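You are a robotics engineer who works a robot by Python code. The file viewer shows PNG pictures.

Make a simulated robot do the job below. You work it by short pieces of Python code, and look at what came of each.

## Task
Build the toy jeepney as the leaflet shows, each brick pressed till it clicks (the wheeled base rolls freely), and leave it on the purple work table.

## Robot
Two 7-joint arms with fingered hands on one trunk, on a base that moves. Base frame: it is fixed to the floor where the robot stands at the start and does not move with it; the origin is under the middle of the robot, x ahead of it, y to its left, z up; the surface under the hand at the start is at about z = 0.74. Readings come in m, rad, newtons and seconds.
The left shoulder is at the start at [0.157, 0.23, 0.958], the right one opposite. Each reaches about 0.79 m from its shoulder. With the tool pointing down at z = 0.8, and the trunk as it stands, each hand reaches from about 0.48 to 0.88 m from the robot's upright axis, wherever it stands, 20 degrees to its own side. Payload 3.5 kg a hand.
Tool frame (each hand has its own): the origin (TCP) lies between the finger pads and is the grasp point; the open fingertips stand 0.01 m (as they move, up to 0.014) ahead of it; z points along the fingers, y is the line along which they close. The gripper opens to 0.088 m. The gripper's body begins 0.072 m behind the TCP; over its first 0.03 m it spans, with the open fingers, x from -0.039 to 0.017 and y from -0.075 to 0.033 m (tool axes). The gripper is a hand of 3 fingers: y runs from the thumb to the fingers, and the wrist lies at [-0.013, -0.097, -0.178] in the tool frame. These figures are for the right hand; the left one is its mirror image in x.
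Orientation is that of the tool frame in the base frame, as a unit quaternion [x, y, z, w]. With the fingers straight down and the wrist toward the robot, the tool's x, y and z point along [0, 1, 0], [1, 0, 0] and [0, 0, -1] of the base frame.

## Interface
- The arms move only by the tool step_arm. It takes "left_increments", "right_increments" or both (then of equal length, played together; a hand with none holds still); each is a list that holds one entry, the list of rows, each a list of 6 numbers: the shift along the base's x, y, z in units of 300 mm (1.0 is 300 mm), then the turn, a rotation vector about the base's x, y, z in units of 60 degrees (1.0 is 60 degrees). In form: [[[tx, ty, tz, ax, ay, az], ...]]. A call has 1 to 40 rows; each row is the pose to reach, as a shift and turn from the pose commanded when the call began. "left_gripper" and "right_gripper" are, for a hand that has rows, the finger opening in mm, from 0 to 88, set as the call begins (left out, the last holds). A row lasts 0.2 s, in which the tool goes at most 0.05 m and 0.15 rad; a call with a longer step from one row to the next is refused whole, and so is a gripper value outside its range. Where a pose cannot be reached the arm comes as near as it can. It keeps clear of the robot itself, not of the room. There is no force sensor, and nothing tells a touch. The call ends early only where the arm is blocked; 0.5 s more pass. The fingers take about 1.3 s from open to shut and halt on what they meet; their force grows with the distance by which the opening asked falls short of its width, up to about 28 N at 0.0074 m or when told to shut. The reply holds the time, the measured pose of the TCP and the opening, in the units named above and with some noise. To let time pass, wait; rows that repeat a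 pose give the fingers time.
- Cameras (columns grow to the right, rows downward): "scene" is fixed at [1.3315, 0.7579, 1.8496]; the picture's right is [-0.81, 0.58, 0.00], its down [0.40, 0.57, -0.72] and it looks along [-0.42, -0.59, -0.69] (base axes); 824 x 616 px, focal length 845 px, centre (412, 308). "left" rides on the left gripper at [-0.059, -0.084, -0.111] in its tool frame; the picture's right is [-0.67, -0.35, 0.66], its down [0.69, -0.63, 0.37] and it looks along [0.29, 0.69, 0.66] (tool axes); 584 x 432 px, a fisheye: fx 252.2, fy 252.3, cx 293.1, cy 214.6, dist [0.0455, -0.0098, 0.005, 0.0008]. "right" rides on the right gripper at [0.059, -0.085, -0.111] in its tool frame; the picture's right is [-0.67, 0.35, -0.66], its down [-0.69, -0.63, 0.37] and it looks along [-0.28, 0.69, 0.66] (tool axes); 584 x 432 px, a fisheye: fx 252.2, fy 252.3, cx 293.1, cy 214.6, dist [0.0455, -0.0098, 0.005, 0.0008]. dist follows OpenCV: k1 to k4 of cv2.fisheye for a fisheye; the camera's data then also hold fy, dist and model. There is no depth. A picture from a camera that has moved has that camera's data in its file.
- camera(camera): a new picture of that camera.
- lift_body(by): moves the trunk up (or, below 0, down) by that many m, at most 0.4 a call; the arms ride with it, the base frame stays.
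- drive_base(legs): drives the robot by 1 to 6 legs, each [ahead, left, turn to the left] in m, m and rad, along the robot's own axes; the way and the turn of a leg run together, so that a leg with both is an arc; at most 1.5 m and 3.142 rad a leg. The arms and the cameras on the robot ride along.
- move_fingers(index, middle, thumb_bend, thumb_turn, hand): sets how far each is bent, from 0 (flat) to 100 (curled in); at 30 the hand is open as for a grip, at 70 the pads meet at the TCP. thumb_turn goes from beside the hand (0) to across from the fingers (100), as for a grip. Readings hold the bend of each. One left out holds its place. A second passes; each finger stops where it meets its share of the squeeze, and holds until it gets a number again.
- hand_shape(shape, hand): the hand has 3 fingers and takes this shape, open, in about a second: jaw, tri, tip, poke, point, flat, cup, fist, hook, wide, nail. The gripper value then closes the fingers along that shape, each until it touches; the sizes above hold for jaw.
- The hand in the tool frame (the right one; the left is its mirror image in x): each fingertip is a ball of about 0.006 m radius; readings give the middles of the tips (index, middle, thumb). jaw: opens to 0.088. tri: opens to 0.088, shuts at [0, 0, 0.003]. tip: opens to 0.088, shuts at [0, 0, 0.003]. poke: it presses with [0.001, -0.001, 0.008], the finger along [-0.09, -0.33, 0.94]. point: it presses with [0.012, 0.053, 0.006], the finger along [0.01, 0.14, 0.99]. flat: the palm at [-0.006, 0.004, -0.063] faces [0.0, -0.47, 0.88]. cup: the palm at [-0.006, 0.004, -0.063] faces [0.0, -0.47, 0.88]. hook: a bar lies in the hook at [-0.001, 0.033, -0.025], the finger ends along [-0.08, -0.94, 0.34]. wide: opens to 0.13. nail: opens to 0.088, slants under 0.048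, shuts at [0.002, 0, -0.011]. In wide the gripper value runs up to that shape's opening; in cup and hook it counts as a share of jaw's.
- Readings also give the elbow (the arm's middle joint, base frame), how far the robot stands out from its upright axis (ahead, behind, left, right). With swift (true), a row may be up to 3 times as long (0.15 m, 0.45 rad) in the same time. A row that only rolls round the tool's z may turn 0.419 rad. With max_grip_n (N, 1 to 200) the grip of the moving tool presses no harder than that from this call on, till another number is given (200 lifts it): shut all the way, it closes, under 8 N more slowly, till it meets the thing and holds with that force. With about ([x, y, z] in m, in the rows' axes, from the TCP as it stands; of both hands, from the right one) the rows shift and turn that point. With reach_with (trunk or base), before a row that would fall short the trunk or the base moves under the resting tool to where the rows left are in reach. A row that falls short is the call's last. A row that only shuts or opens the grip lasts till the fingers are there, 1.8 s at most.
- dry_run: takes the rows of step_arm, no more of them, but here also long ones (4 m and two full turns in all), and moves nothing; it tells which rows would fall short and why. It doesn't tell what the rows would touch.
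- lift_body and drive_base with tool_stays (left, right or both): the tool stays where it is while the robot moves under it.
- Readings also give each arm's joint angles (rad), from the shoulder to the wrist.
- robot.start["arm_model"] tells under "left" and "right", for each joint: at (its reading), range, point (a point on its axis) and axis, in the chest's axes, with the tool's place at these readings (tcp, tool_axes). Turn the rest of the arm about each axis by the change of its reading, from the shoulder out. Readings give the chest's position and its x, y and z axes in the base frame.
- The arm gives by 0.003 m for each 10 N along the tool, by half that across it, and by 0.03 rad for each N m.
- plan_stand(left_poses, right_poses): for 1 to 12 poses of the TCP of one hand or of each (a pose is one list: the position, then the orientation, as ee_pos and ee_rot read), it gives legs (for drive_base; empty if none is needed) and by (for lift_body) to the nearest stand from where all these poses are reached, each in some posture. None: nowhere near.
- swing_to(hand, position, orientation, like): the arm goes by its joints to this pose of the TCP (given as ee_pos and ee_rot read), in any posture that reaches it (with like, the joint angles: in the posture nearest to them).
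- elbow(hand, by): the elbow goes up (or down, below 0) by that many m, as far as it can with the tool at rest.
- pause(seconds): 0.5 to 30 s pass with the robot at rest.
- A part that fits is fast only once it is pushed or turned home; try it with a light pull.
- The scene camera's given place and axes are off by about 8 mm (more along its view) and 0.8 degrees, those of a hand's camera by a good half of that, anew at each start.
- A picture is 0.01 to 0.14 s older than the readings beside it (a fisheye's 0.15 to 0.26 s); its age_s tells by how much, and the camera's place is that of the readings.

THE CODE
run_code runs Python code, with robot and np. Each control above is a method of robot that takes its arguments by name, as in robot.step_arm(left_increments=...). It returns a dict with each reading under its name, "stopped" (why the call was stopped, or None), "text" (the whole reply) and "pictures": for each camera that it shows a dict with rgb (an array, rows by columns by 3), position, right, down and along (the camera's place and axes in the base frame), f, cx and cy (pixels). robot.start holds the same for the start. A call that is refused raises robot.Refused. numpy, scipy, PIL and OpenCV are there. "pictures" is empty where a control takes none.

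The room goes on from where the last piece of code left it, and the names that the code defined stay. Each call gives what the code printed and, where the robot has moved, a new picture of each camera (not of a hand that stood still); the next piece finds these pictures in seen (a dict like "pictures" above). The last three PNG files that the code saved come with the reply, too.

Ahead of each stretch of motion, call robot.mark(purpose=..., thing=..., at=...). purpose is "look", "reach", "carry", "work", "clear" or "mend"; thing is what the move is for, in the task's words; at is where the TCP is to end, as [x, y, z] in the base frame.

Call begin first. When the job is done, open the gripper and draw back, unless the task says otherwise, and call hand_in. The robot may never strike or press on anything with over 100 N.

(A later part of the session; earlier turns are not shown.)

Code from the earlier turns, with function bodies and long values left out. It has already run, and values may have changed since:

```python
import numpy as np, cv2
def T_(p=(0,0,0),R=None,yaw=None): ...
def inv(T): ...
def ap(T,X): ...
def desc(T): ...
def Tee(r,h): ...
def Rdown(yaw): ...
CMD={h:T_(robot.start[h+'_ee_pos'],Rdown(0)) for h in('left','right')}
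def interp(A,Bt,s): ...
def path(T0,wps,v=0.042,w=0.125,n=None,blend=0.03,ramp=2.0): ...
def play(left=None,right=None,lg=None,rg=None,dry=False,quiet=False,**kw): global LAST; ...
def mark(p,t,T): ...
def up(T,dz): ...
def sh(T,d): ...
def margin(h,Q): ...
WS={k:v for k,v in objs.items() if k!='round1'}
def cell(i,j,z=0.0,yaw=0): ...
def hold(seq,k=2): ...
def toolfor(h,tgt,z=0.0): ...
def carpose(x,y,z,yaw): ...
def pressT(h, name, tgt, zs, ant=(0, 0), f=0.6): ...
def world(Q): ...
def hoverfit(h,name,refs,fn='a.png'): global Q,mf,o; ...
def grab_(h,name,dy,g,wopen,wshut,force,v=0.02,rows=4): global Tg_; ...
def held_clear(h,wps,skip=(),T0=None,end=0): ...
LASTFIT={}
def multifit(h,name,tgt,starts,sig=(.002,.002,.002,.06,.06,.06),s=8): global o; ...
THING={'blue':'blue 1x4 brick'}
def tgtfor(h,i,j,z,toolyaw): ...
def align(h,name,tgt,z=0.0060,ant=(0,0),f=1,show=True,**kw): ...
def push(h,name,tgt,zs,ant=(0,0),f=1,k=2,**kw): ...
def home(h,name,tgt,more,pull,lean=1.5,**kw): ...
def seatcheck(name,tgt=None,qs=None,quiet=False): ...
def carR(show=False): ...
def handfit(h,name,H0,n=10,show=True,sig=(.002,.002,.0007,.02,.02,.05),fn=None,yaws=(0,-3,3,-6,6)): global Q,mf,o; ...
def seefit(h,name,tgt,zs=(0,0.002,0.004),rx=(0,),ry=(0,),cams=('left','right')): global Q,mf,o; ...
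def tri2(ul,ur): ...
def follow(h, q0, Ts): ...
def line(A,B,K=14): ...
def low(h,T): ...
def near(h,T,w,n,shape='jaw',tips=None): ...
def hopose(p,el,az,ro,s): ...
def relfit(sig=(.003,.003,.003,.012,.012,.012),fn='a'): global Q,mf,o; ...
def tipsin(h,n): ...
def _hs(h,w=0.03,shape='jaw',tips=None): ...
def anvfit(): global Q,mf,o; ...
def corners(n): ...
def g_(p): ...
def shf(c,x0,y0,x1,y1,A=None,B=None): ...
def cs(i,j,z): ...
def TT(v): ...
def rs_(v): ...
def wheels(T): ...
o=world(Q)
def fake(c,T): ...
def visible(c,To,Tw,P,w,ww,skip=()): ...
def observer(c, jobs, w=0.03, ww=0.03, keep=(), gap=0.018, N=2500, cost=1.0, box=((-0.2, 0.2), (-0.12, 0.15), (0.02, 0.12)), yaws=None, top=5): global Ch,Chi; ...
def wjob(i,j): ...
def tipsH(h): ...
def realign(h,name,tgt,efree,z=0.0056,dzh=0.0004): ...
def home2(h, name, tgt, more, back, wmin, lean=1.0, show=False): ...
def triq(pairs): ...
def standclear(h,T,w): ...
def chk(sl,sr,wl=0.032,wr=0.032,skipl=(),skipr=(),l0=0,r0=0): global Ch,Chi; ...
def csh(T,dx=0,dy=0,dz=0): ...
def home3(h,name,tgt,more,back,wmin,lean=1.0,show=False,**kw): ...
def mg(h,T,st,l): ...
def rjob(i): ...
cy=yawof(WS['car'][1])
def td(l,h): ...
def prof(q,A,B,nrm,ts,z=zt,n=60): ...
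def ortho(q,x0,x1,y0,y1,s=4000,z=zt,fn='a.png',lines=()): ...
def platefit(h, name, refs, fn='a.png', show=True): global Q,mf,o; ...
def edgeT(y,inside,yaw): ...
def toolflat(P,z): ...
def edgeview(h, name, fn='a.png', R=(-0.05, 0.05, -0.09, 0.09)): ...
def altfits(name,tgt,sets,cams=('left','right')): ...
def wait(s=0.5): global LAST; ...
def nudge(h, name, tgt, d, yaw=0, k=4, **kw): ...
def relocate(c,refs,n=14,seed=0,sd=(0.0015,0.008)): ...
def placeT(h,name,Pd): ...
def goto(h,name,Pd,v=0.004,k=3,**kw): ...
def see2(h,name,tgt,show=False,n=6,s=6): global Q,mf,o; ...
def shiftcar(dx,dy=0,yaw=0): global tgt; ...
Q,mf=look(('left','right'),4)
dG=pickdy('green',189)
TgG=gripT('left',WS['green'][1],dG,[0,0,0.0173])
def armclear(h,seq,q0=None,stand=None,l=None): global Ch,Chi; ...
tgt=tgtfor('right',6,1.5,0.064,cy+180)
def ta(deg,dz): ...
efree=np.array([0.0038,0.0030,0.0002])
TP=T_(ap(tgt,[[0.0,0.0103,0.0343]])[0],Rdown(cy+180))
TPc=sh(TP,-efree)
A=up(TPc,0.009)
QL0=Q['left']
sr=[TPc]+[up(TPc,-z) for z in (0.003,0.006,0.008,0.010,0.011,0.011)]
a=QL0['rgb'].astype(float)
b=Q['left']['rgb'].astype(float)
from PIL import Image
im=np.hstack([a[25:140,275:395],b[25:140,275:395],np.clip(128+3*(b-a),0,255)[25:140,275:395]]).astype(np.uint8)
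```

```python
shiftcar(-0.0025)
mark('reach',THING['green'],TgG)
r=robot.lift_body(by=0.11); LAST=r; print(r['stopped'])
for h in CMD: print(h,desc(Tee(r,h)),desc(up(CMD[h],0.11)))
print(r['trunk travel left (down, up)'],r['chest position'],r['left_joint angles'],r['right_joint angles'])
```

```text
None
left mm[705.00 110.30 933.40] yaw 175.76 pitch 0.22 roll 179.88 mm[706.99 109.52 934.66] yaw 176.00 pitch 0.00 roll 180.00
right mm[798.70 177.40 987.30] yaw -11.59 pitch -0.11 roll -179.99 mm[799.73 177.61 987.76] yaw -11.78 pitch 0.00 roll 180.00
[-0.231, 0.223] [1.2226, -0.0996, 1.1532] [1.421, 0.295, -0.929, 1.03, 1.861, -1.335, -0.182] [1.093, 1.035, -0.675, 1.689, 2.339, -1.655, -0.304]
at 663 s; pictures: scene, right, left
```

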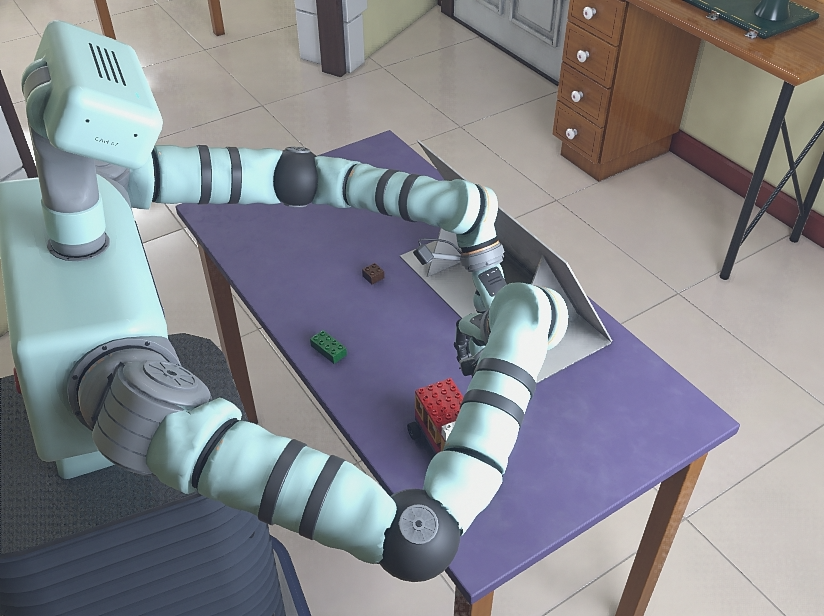

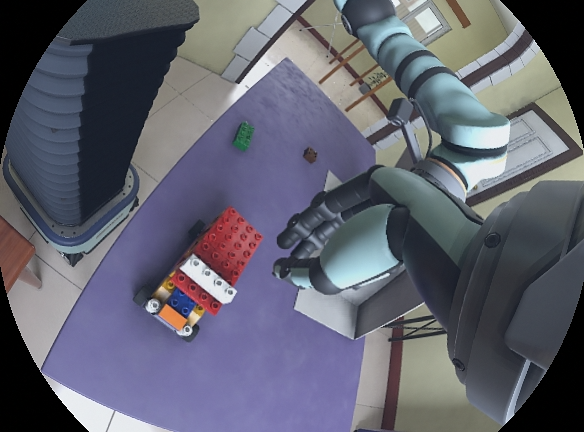

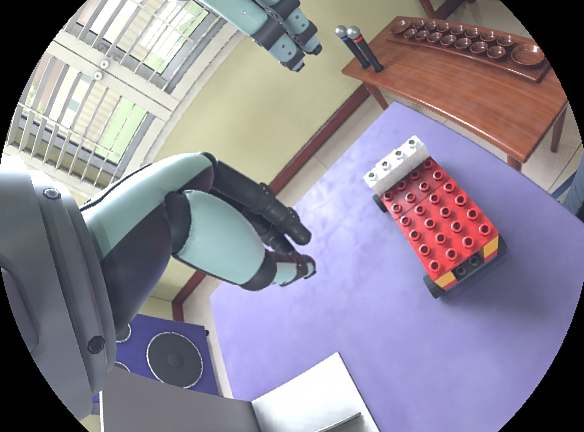

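```python
for h in CMD: CMD[h]=up(CMD[h],0.11)
CMD['left']=sh(CMD['left'],[0,0,-0.001]); LASTFIT.clear()
tG=cell(2.5,1.5,0.064); tB=cell(2.5,1.5,0.0832)
PG=T_(ap(tG,[[0,0,0.0173]])[0],Rdown(cy+90)); PB=up(PG,0.0192)
res=observer('right',[(PG,tG,'b24'),(PB,tB,'b22')],w=0.005,ww=0.045,keep=[up(PB,0.03)],box=((-0.15,0.15),(-0.12,0.16),(0.04,0.16)),cost=0.3,N=3500,top=8)
```

```text
0.177 sd 0.160 gap 19 [-6.30000e-02  1.08000e-01  5.10000e-02  2.54943e+02] [ 1.2  0.4 -0.8  0.8  2.  -1.5 -0.7]
0.187 sd 0.170 gap 41 [-4.5000e-02  1.0900e-01  5.3000e-02  2.6374e+02] [ 1.2  0.4 -0.7  0.7  2.1 -1.6 -0.9]
0.188 sd 0.171 gap 33 [-4.40000e-02  1.20000e-01  6.40000e-02  2.50509e+02] [ 1.2  0.5 -0.8  0.9  2.  -1.4 -0.7]
0.190 sd 0.171 gap 38 [-4.00000e-02  1.26000e-01  4.30000e-02  2.50622e+02] [ 1.2  0.4 -0.7  0.7  2.  -1.4 -0.8]
0.190 sd 0.173 gap 39 [-4.10000e-02  1.08000e-01  5.50000e-02  2.64553e+02] [ 1.2  0.4 -0.7  0.7  2.1 -1.6 -0.9]
0.190 sd 0.173 gap 43 [-3.70000e-02  1.14000e-01  4.30000e-02  2.62557e+02] [ 1.2  0.4 -0.7  0.6  2.1 -1.6 -1. ]
0.196 sd 0.179 gap 42 [-2.80000e-02  1.22000e-01  7.70000e-02  2.46143e+02] [ 1.1  0.5 -0.7  0.9  2.  -1.4 -0.6]
0.199 sd 0.179 gap 22 [-3.20000e-02  1.07000e-01  4.90000e-02  2.36611e+02] [ 1.   0.6 -0.8  1.1  1.8 -1.3 -0.4]
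at 663 s; pictures: none, as the robot has not moved
```

```python
OR=carpose(-0.044,0.118,0.066,252)
HovG=up(TgG,0.045)
sl=path(CMD['left'],[T_([0.76,-0.08,0.89],Rdown(150)),HovG],0.042,0.125,None,0.04,2)
sr=[CMD['right']]*4+path(CMD['right'],[T_([0.70,0.16,0.92],Rdown(254)),OR],0.03,0.1,len(sl)-4,0.04,2)
sl,sr=chk(sl,sr,0.046,0.005)
qq,e,el=follow('left',np.array(LAST['left_joint angles']),np.array([sl+[TgG]])); print(qq[0,::4].round(1),el[0,-1],margin('left',qq[0]).round(2))
play(left=sl+[up(TgG,0.02),TgG],right=sr,dry=True)
armclear('right',sr)
```

```text
rows 17 hand gap 51 at 0
left obj ((32, 'green'), 16) stand 115 ik err [0.] margin 0.22 [ 0.8  0.9 -1.2  2.3  1.1 -2.2  2.6] elbow z 0.99
right obj ((73, 'roofA'), 13) stand 109 ik err [0.] margin 0.52 [ 1.2  0.5 -0.8  0.9  2.  -1.5 -0.7] elbow z 1.04
[[ 1.4  0.3 -0.9  1.1  1.8 -1.3 -0.1]
 [ 1.3  0.6 -1.1  1.6  1.4 -1.2  0.6]
 [ 1.2  0.8 -1.1  2.   1.2 -1.5  1.4]
 [ 1.   0.9 -1.2  2.2  1.1 -1.9  2.1]
 [ 0.8  0.9 -1.2  2.3  1.1 -2.2  2.6]] [ 0.91264248 -0.45761715  0.97955353] [0.71 0.79 0.88 0.96 0.88 0.77 0.67 0.58 0.51 0.44 0.37 0.32 0.28 0.25
 0.23 0.23 0.22 0.34]
every row is in reach
left fingertips at the last pose, as now bent (base frame): [[0.823, -0.171, 0.754], [0.825, -0.186, 0.754], [0.842, -0.175, 0.754]]
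right fingertips at the last pose, as now bent (base frame): [[0.677, 0.115, 0.833], [0.662, 0.118, 0.833], [0.676, 0.134, 0.835]]
right forearm axis to car [284. 284. 284. 284. 281. 272. 261. 249. 238. 227. 214. 200. 185. 169.
 155. 144. 141.] elbow end [0.972 0.264 1.037]
at 663 s; pictures: scene
```

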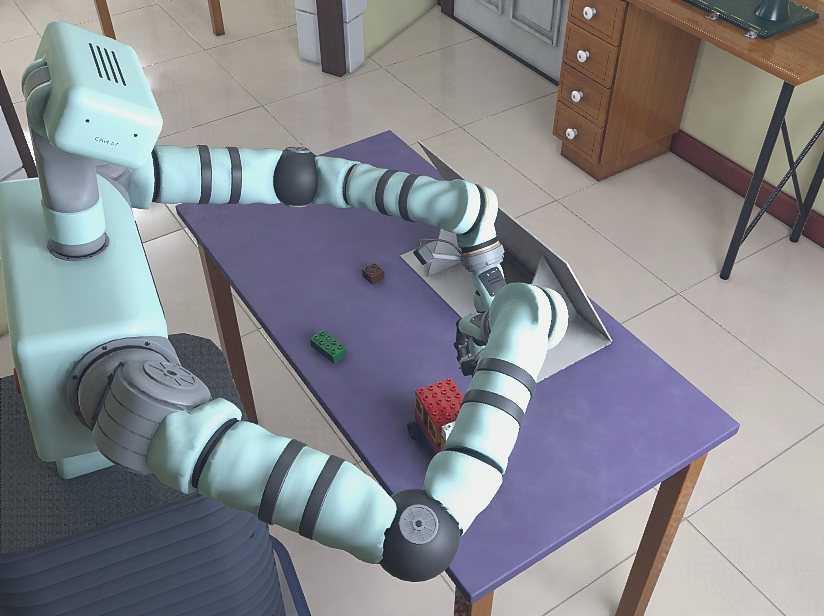

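```python
mark('reach',THING['green'],TgG)
r=play(left=hold(sl,2),right=hold(sr,2),lg=47)
hoverfit('left','green',[])
```

```text
t=667.7 stopped: None
  left [0.8307, -0.1781, 0.8021] err mm [-3.  -1.   1.3] rot mrad [ 3.  3. -6.] w 0.0457 tips [[-7.5, 28.7, 2.7], [7.2, 28.7, 2.8], [-0.5, -30.1, 2.5]]
  right [0.6708, 0.1255, 0.8352] err mm [-0.7 -0.1 -0.5] rot mrad [ 4. -3.  3.] w 0.0066 tips [[8.0, 7.9, 4.2], [-6.9, 9.0, 3.9], [1.5, -9.9, 2.0]]
left (613, 0.21, 0.42) seen-cmd [-1.49 -0.86  0.07] [ 0.5  1.6 -9.7]
green moved mm[0.01 0.01 0.00] yaw 0.04 pitch 0.00 roll 0.00 [(586, 592, 0.2)] [0.08 0.06 0.   0.   0.   3.41]
at 668 s; pictures: scene, right, left, a.png
```

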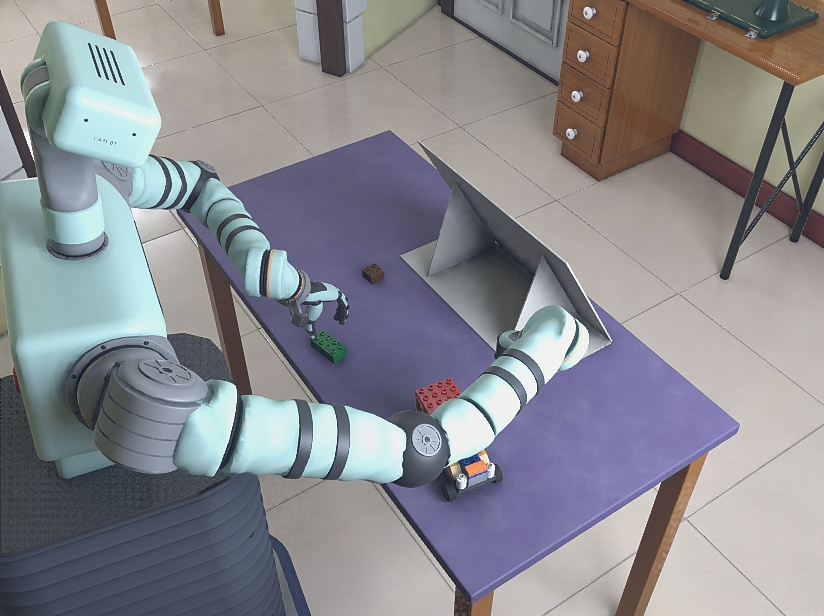

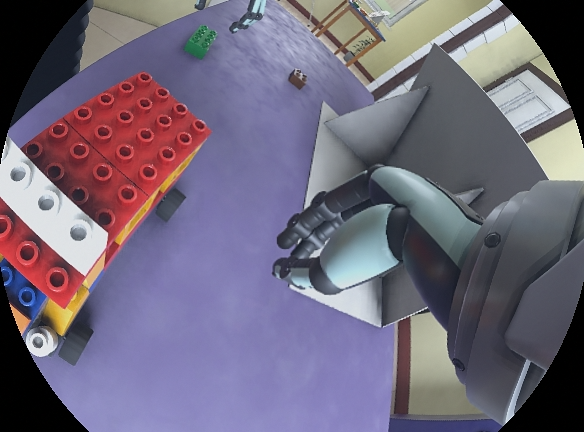

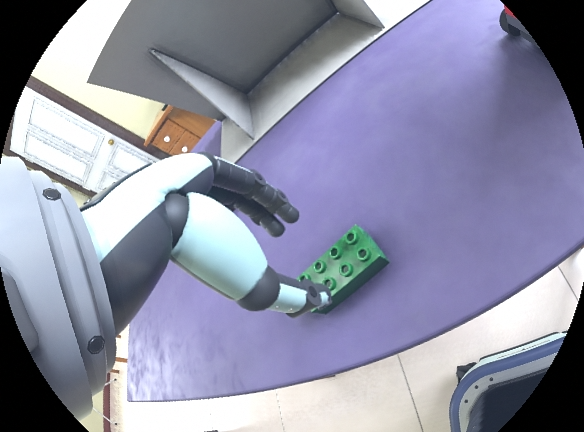

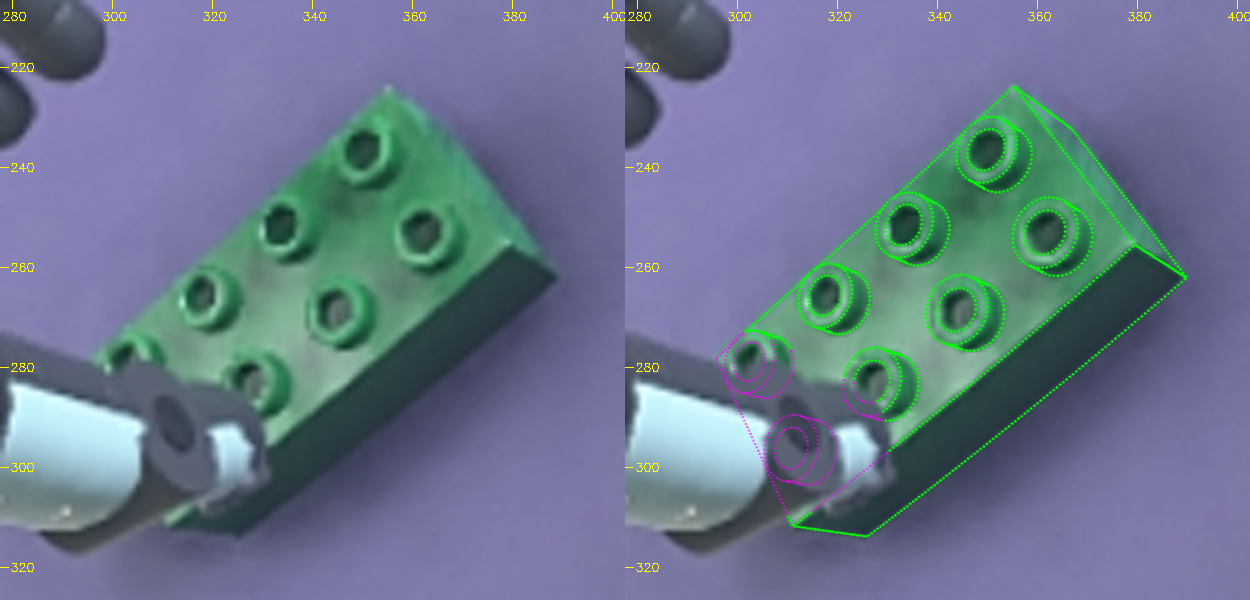

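```python
r=grab_('left','green',dG,[0,0,0.0175],None,23,200)
```

```text
t=670.7 stopped: None
  left [0.8341, -0.175, 0.7565] err mm [-1.1  1.2  0.5] rot mrad [ 3.  3. -6.] w 0.0252 tips [[-7.8, 20.9, 3.3], [6.8, 21.5, 3.7], [-0.1, -18.1, 2.6]]
left green in hand mm[0.72 2.16 17.62] yaw -0.29 pitch -0.10 roll -179.46 0.41 [(538, 556, 0.28)] [0.16 0.25 0.28 5.74 5.53 4.15]
at 671 s; pictures: scene, left, c.png
```

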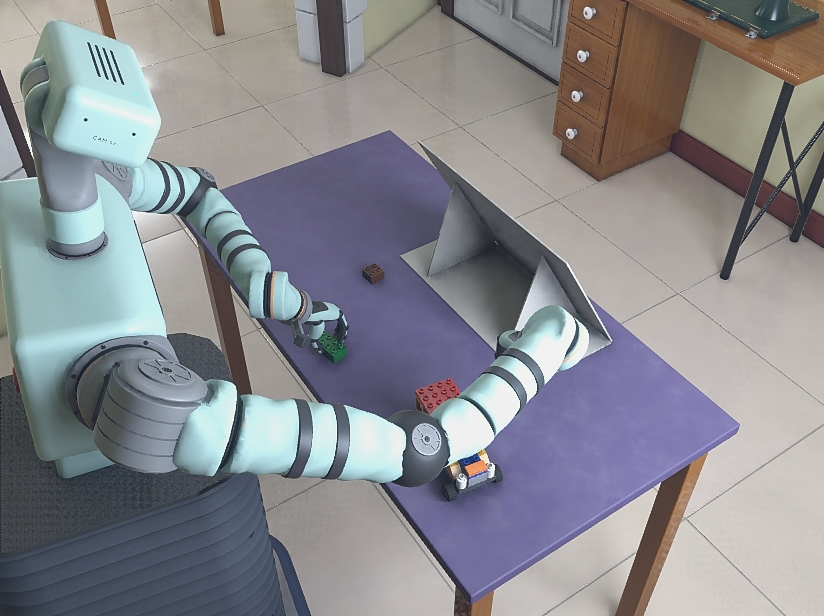

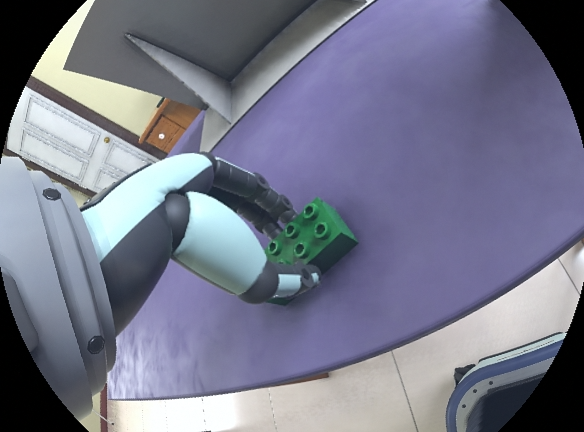

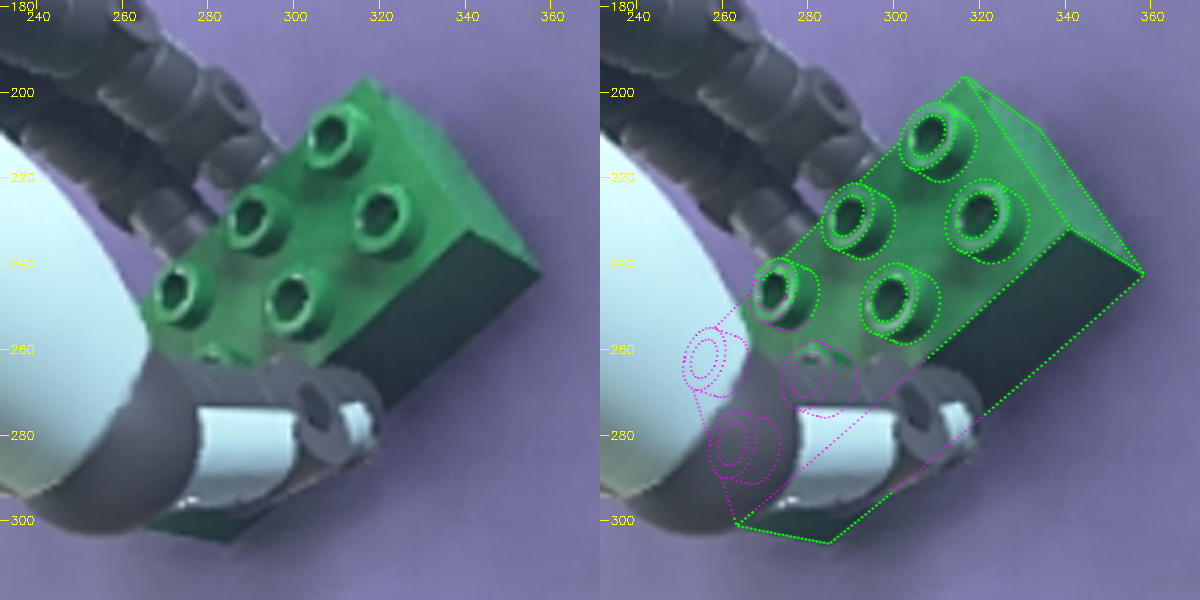

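```python
tgt=tgtfor('left',2.5,1.5,0.064,cy+90); print(desc(inv(WS['car'][1])@tgt))
TH=toolfor('left',tgt,0.012); C0=CMD['left']
wps=[up(C0,0.03),T_([0.805,-0.02,0.885],Rdown(176)),up(TH,0.022),TH]
sl=path(C0,wps,0.04,0.125,None,0.03,2)
chk(sl,[CMD['right']],0.032,0.005,skipl=('roofB','roofA'))
print(held_clear('left',wps))
r=play(left=sl,dry=True)
```

```text
mm[-32.00 0.00 64.00] yaw 180.00 pitch 0.00 roll 0.00
rows 12 hand gap 37 at 10
left obj ((23, 'winD'), 11) stand 208 ik err [0.] margin 0.28 [ 1.2  0.1 -1.1  1.5  1.  -2.   2.1] elbow z 0.97
right obj ((76, 'roofA'), 0) stand 112 ik err [0.] margin 0.81 [ 1.2  0.5 -0.8  0.8  2.  -1.5 -0.7] elbow z 1.04
[('roofA', np.float64(7.4)), ('roofB', np.float64(7.4)), ('winC', np.float64(13.8)), ('winD', np.float64(13.8))]
every row is in reach
at 671 s; pictures: scene
```

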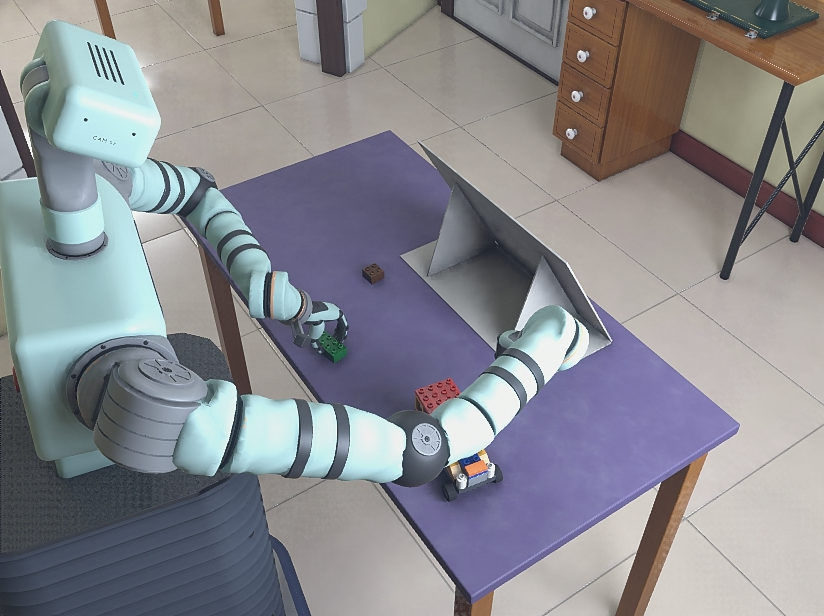

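```python
mark('carry',THING['green'],toolfor('left',tgt,0))
r=play(left=hold(sl,3))
see2('left','green',tgt,show=True)
```

```text
t=674.5 stopped: None
  left [0.789, 0.1137, 0.8642] err mm [-2.9  0.2  0.9] rot mrad [1. 2. 5.] w 0.027 tips [[-7.1, 20.7, 3.6], [7.5, 20.0, 3.1], [0.2, -19.4, 2.2]]
left (3725, 0.28, 0.42) seen-cmd [-1.6   3.07 -1.16] [ 1.8 -0.3 -1. ]
right (3082, 0.32, 0.42) seen-cmd [3.63 3.89 0.12] [ 3.8 -0.1 -0.9]
fit   mm[-2.61 -1.79 10.25] yaw -0.68 pitch 0.20 roll 0.09 [(518, 553, 0.48), (699, 960, 0.44)]
in hand mm[0.83 1.75 18.20] yaw 0.33 pitch -0.21 roll -179.37
at 675 s; pictures: scene, left, a.png, b.png
```

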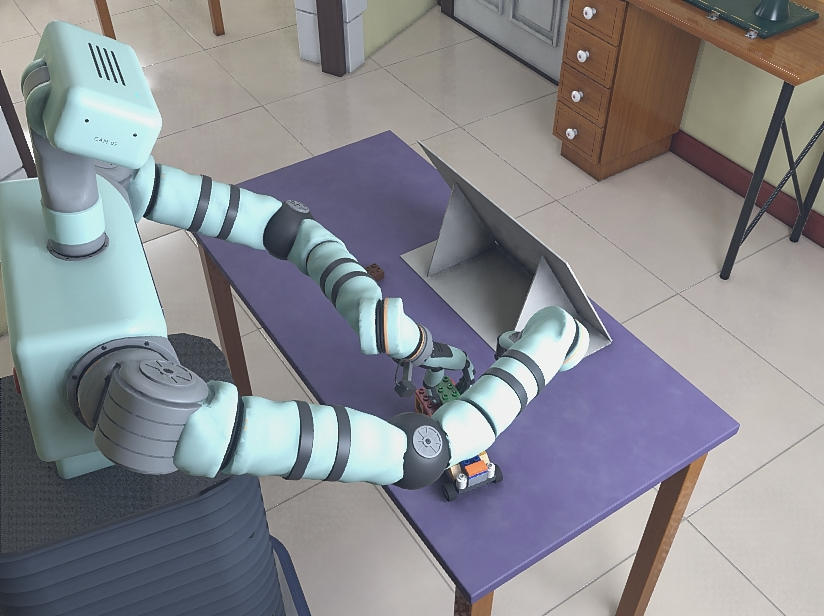

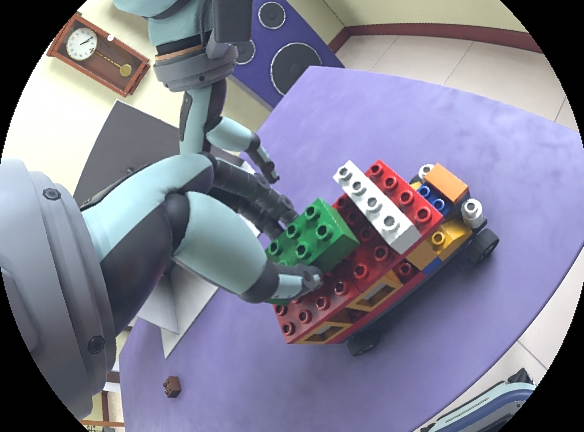

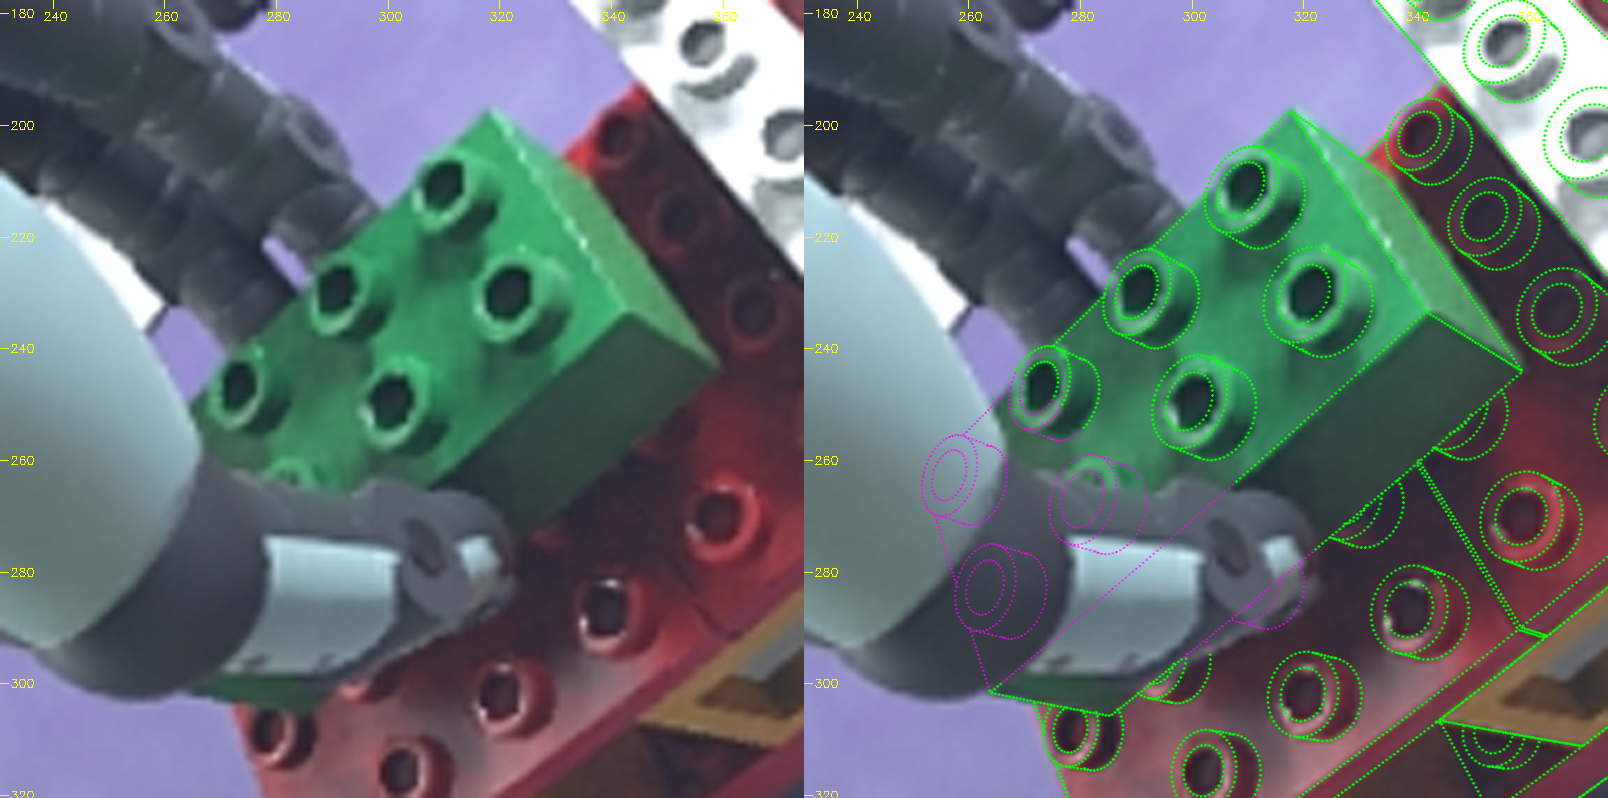

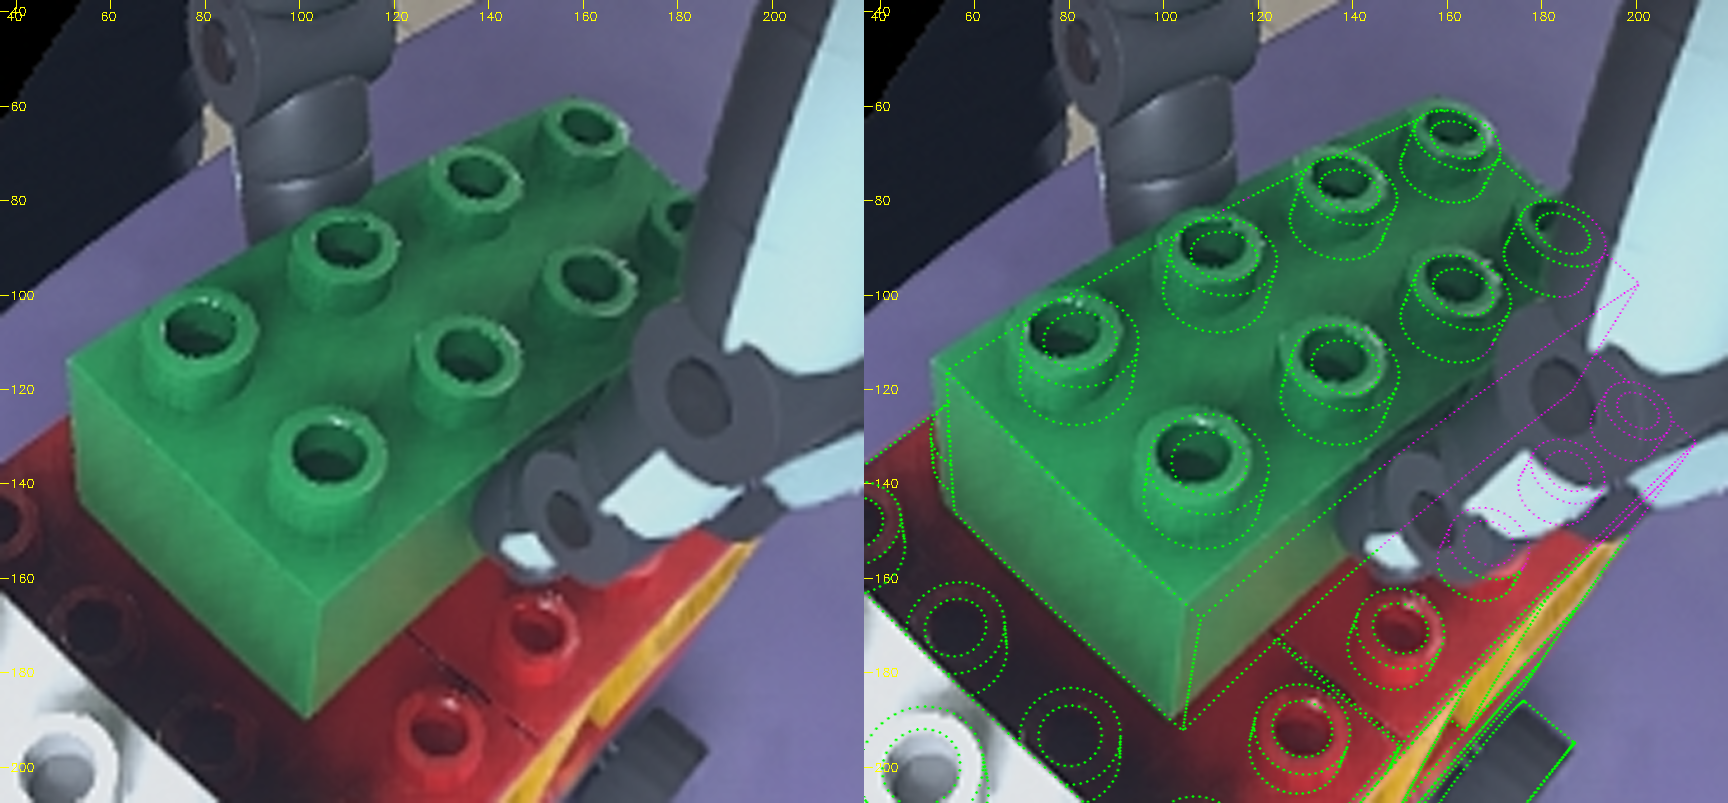

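```python
P1=o['green'][1].copy()
def around(P,d=0.0008): return [P]+[P@T_(v) for v in ([d,0,0],[-d,0,0],[0,d,0],[0,-d,0],[0,0,d],[0,0,-d],[-d/2,0,d],[0,d/2,d])]
multifit('left','green',tgt,around(P1),sig=(.002,.002,.002,.03,.03,.04),s=6)
```

```text
fit   mm[-3.24 -0.77 11.44] yaw -0.84 pitch -0.27 roll -0.09 0.84 [(535, 560, 0.36), (925, 976, 0.28)]
in hand mm[0.19 0.74 17.01] yaw 0.50 pitch 0.26 roll -179.55
at 675 s; pictures: a.png, b.png
```

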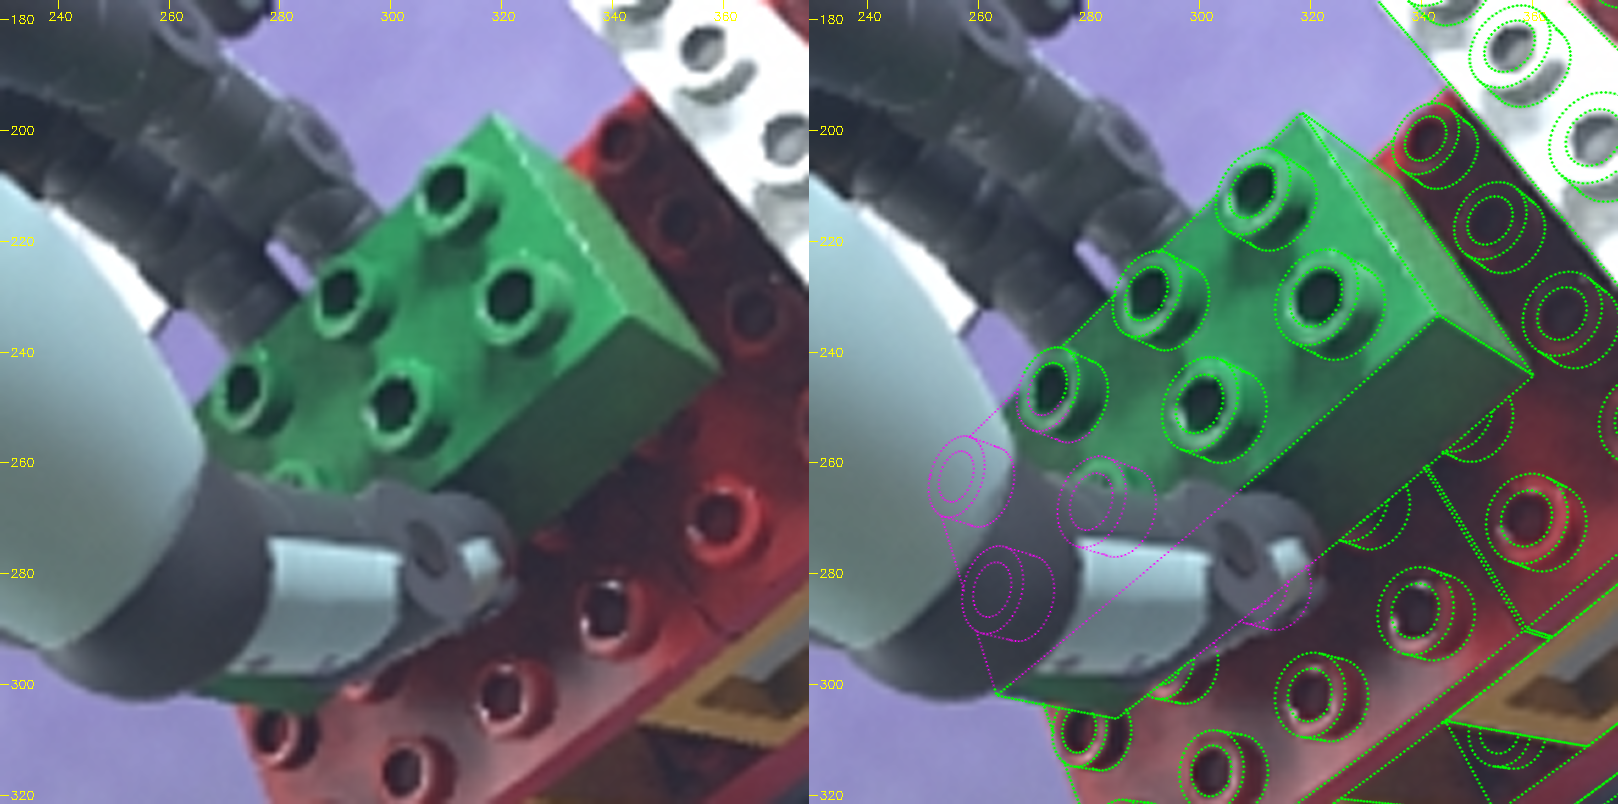

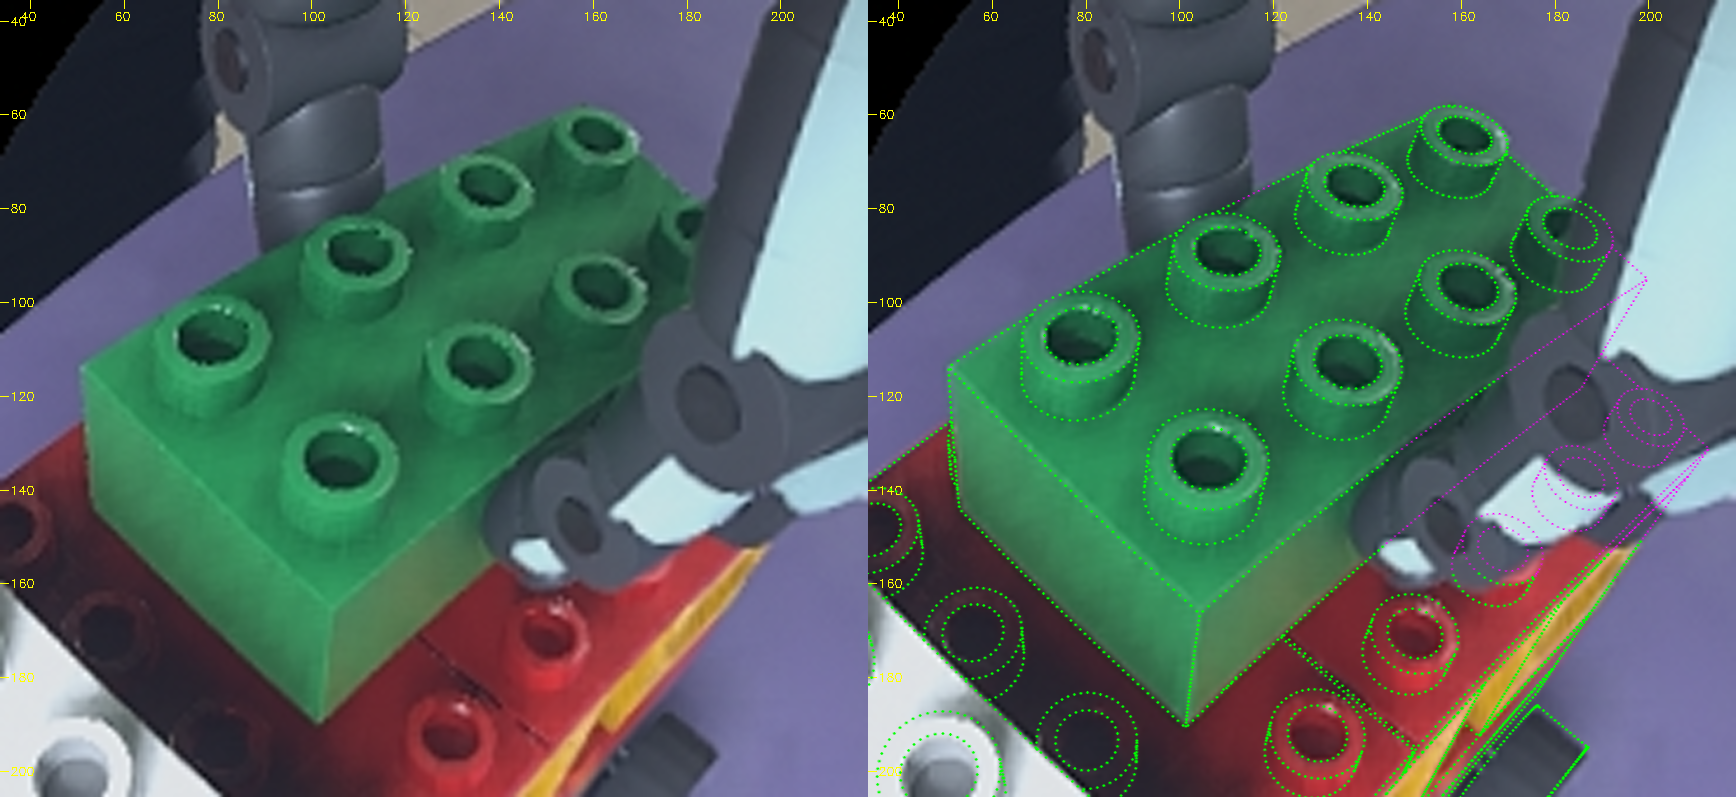

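```python
goto('left','green',up(tgt,0.0062),v=0.003,k=4)
see2('left','green',tgt,show=False)
multifit('left','green',tgt,around(o['green'][1].copy())[:1]+around(o['green'][1].copy())[5:],sig=(.002,.002,.002,.03,.03,.04),s=5)
```

```text
left (3690, 0.28, 0.43) seen-cmd [-2.51  0.98 -0.72] [-3.7  2.1 -6.7]
right (3193, 0.32, 0.43) seen-cmd [3.61 3.91 0.12] [ 4.   0.2 -1.1]
fit   mm[2.31 -0.61 6.50] yaw -0.35 pitch -0.30 roll -0.15 [(527, 560, 0.33), (908, 956, 0.24)]
in hand mm[0.17 0.87 17.15] yaw 0.53 pitch 0.22 roll -179.63
fit   mm[2.31 -0.61 6.50] yaw -0.35 pitch -0.29 roll -0.16 0.84 [(529, 560, 0.34), (906, 956, 0.24)]
in hand mm[0.17 0.87 17.15] yaw 0.53 pitch 0.21 roll -179.64
at 676 s; pictures: scene, left, a.png, b.png
```

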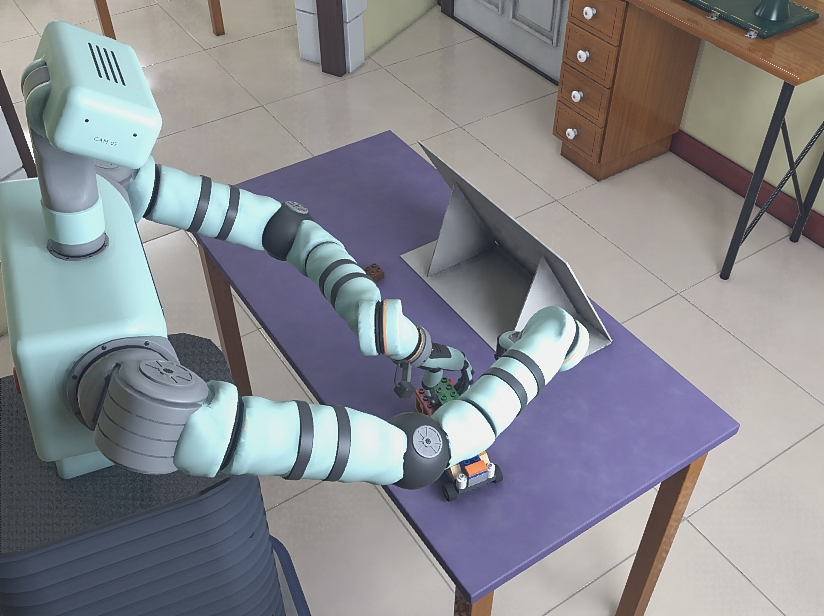

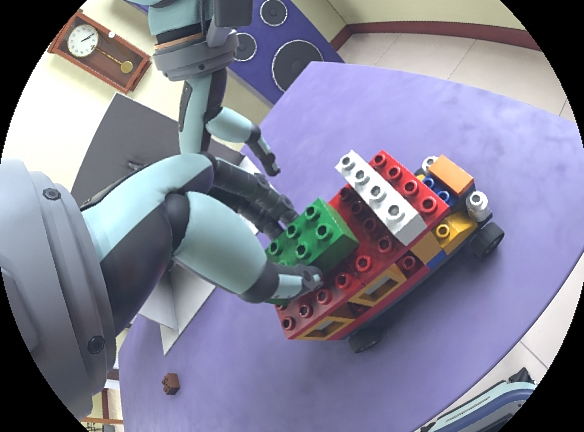

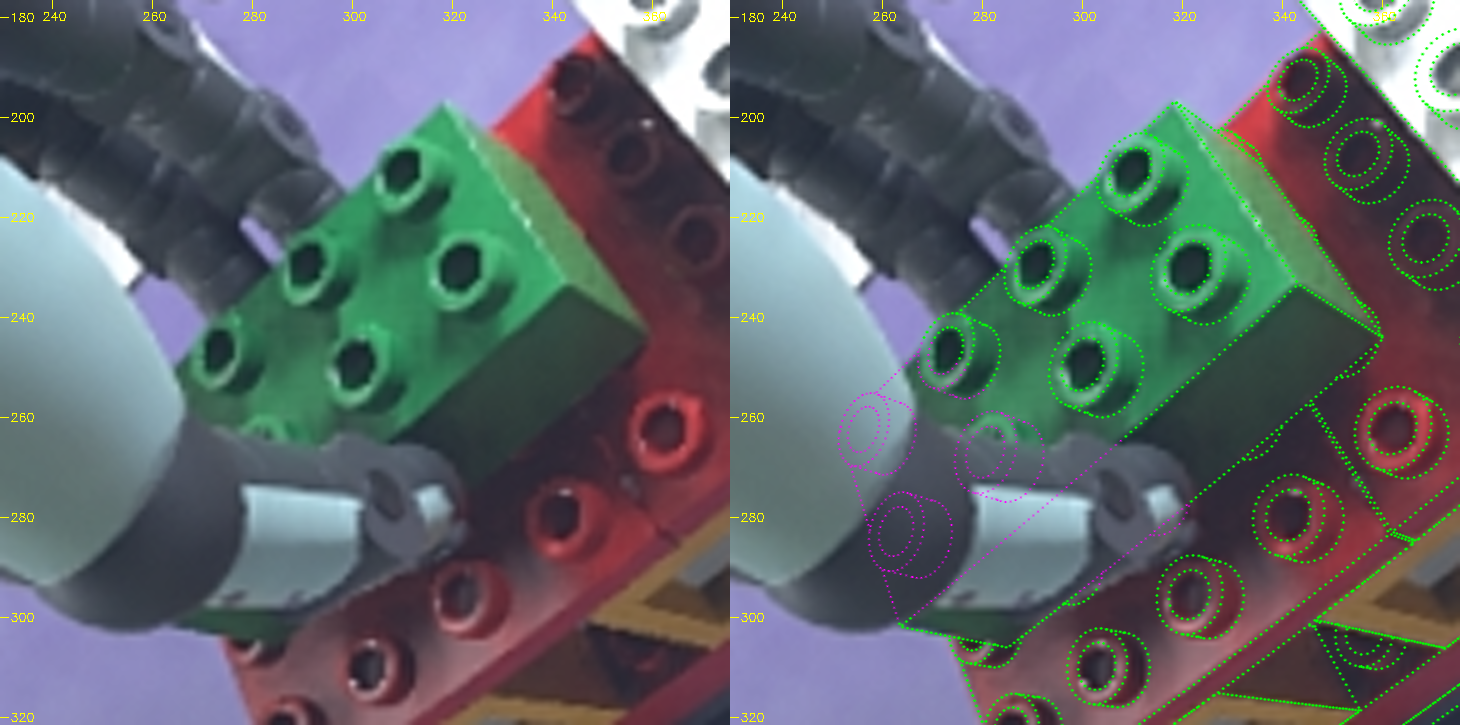

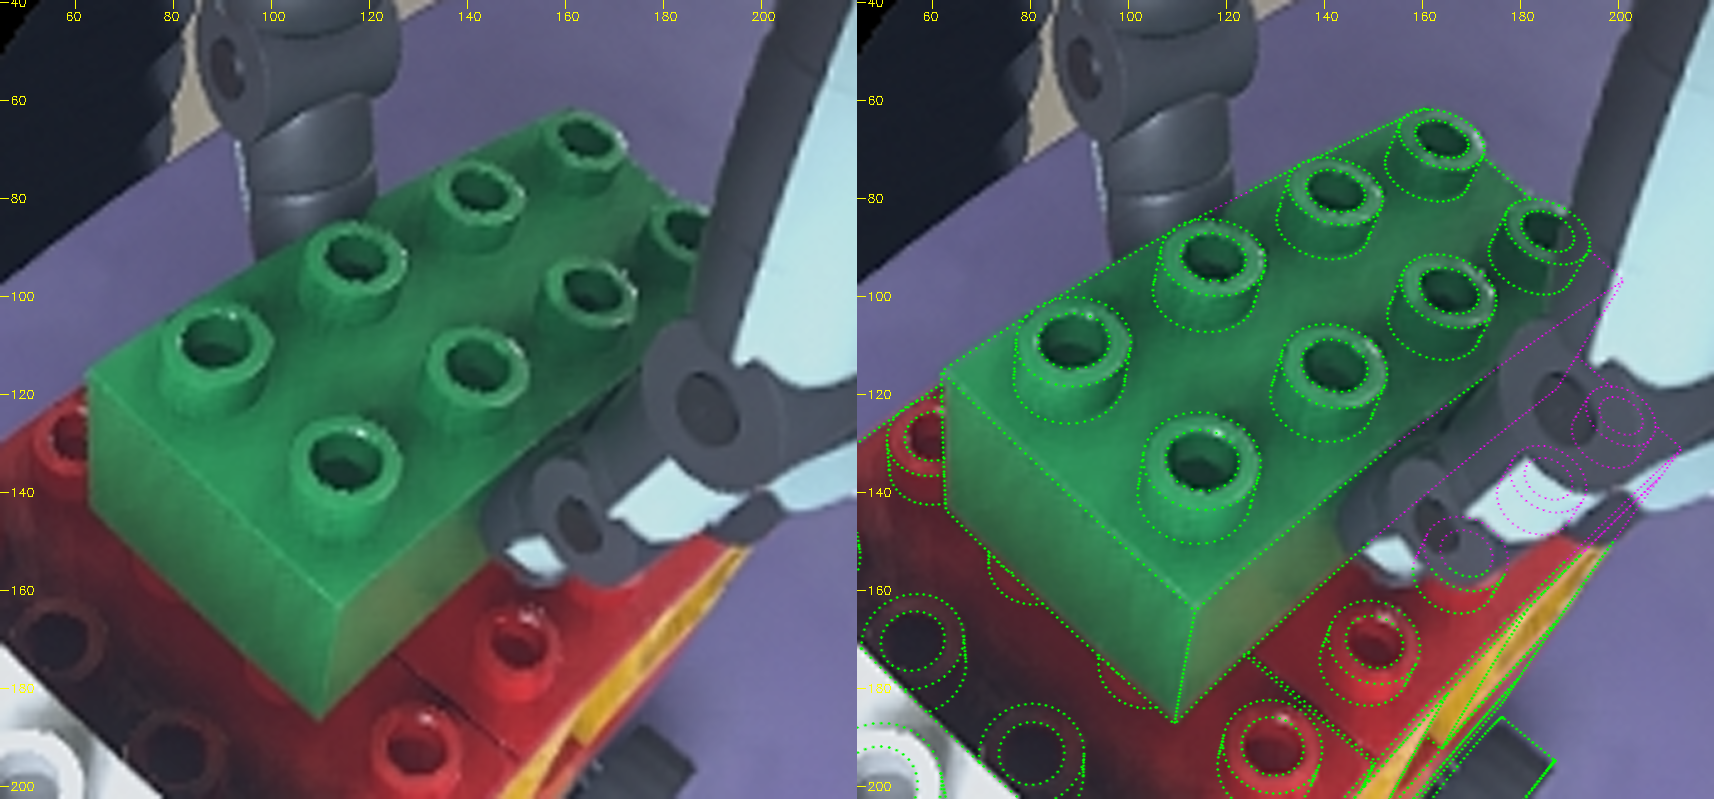

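```python
goto('left','green',tgt@T_([0.0006,-0.0001,0.0058]),v=0.0007,k=4)
see2('left','green',tgt,show=False)
```

```text
left (3687, 0.29, 0.43) seen-cmd [-2.68  1.03 -0.73] [-1.4 -0.2 -4.3]
right (3146, 0.33, 0.42) seen-cmd [3.62 3.9  0.12] [ 3.6  0.1 -1. ]
fit   mm[0.55 -0.23 5.84] yaw 0.16 pitch 0.04 roll 0.08 [(525, 560, 0.31), (936, 961, 0.26)]
in hand mm[0.17 0.86 17.11] yaw 0.51 pitch 0.33 roll -179.67
at 678 s; pictures: scene
```

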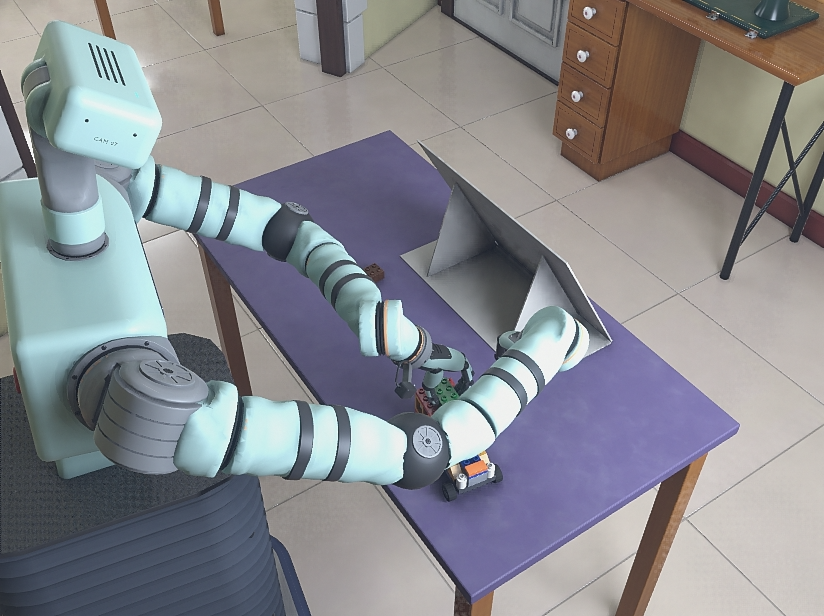

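```python
mark('work','press the green brick onto the roof',toolfor('left',tgt,0))
r=play(left=hold(pressT('left','green',tgt,[0.0056,0.0053,0.0048,0.0043,0.0038,0.0032,0.0024,0.0014],(0,0),1),3))
see2('left','green',tgt,show=False)
multifit('left','green',tgt,[up(tgt,z) for z in (0.0028,0.0036,0.0044)]+[o['green'][1].copy()],sig=(.002,.002,.002,.03,.03,.04),s=5)
```

```text
t=679.8 stopped: None
  left [0.7925, 0.1117, 0.8562] err mm [-0.6 -0.4  3.3] rot mrad [ 0. -3.  3.] w 0.027 tips [[-7.6, 21.6, 3.1], [7.4, 21.1, 2.5], [0.0, -17.4, 2.4]]
left (3680, 0.28, 0.43) seen-cmd [-2.07  0.65  0.89] [-0.3 -0.8 -2.6]
right (3062, 0.31, 0.42) seen-cmd [3.61 3.56 0.24] [ 2.9  0.4 -1.6]
fit   mm[0.30 -0.02 3.39] yaw -0.15 pitch -0.15 roll -0.20 [(539, 565, 0.31), (900, 943, 0.26)]
in hand mm[0.24 1.56 16.74] yaw 0.76 pitch 0.55 roll -179.89
fit   mm[0.30 -0.03 3.39] yaw -0.16 pitch -0.16 roll -0.21 0.85 [(540, 564, 0.3), (901, 943, 0.26)]
in hand mm[0.24 1.57 16.74] yaw 0.77 pitch 0.56 roll -179.89
at 680 s; pictures: scene, a.png, b.png
```

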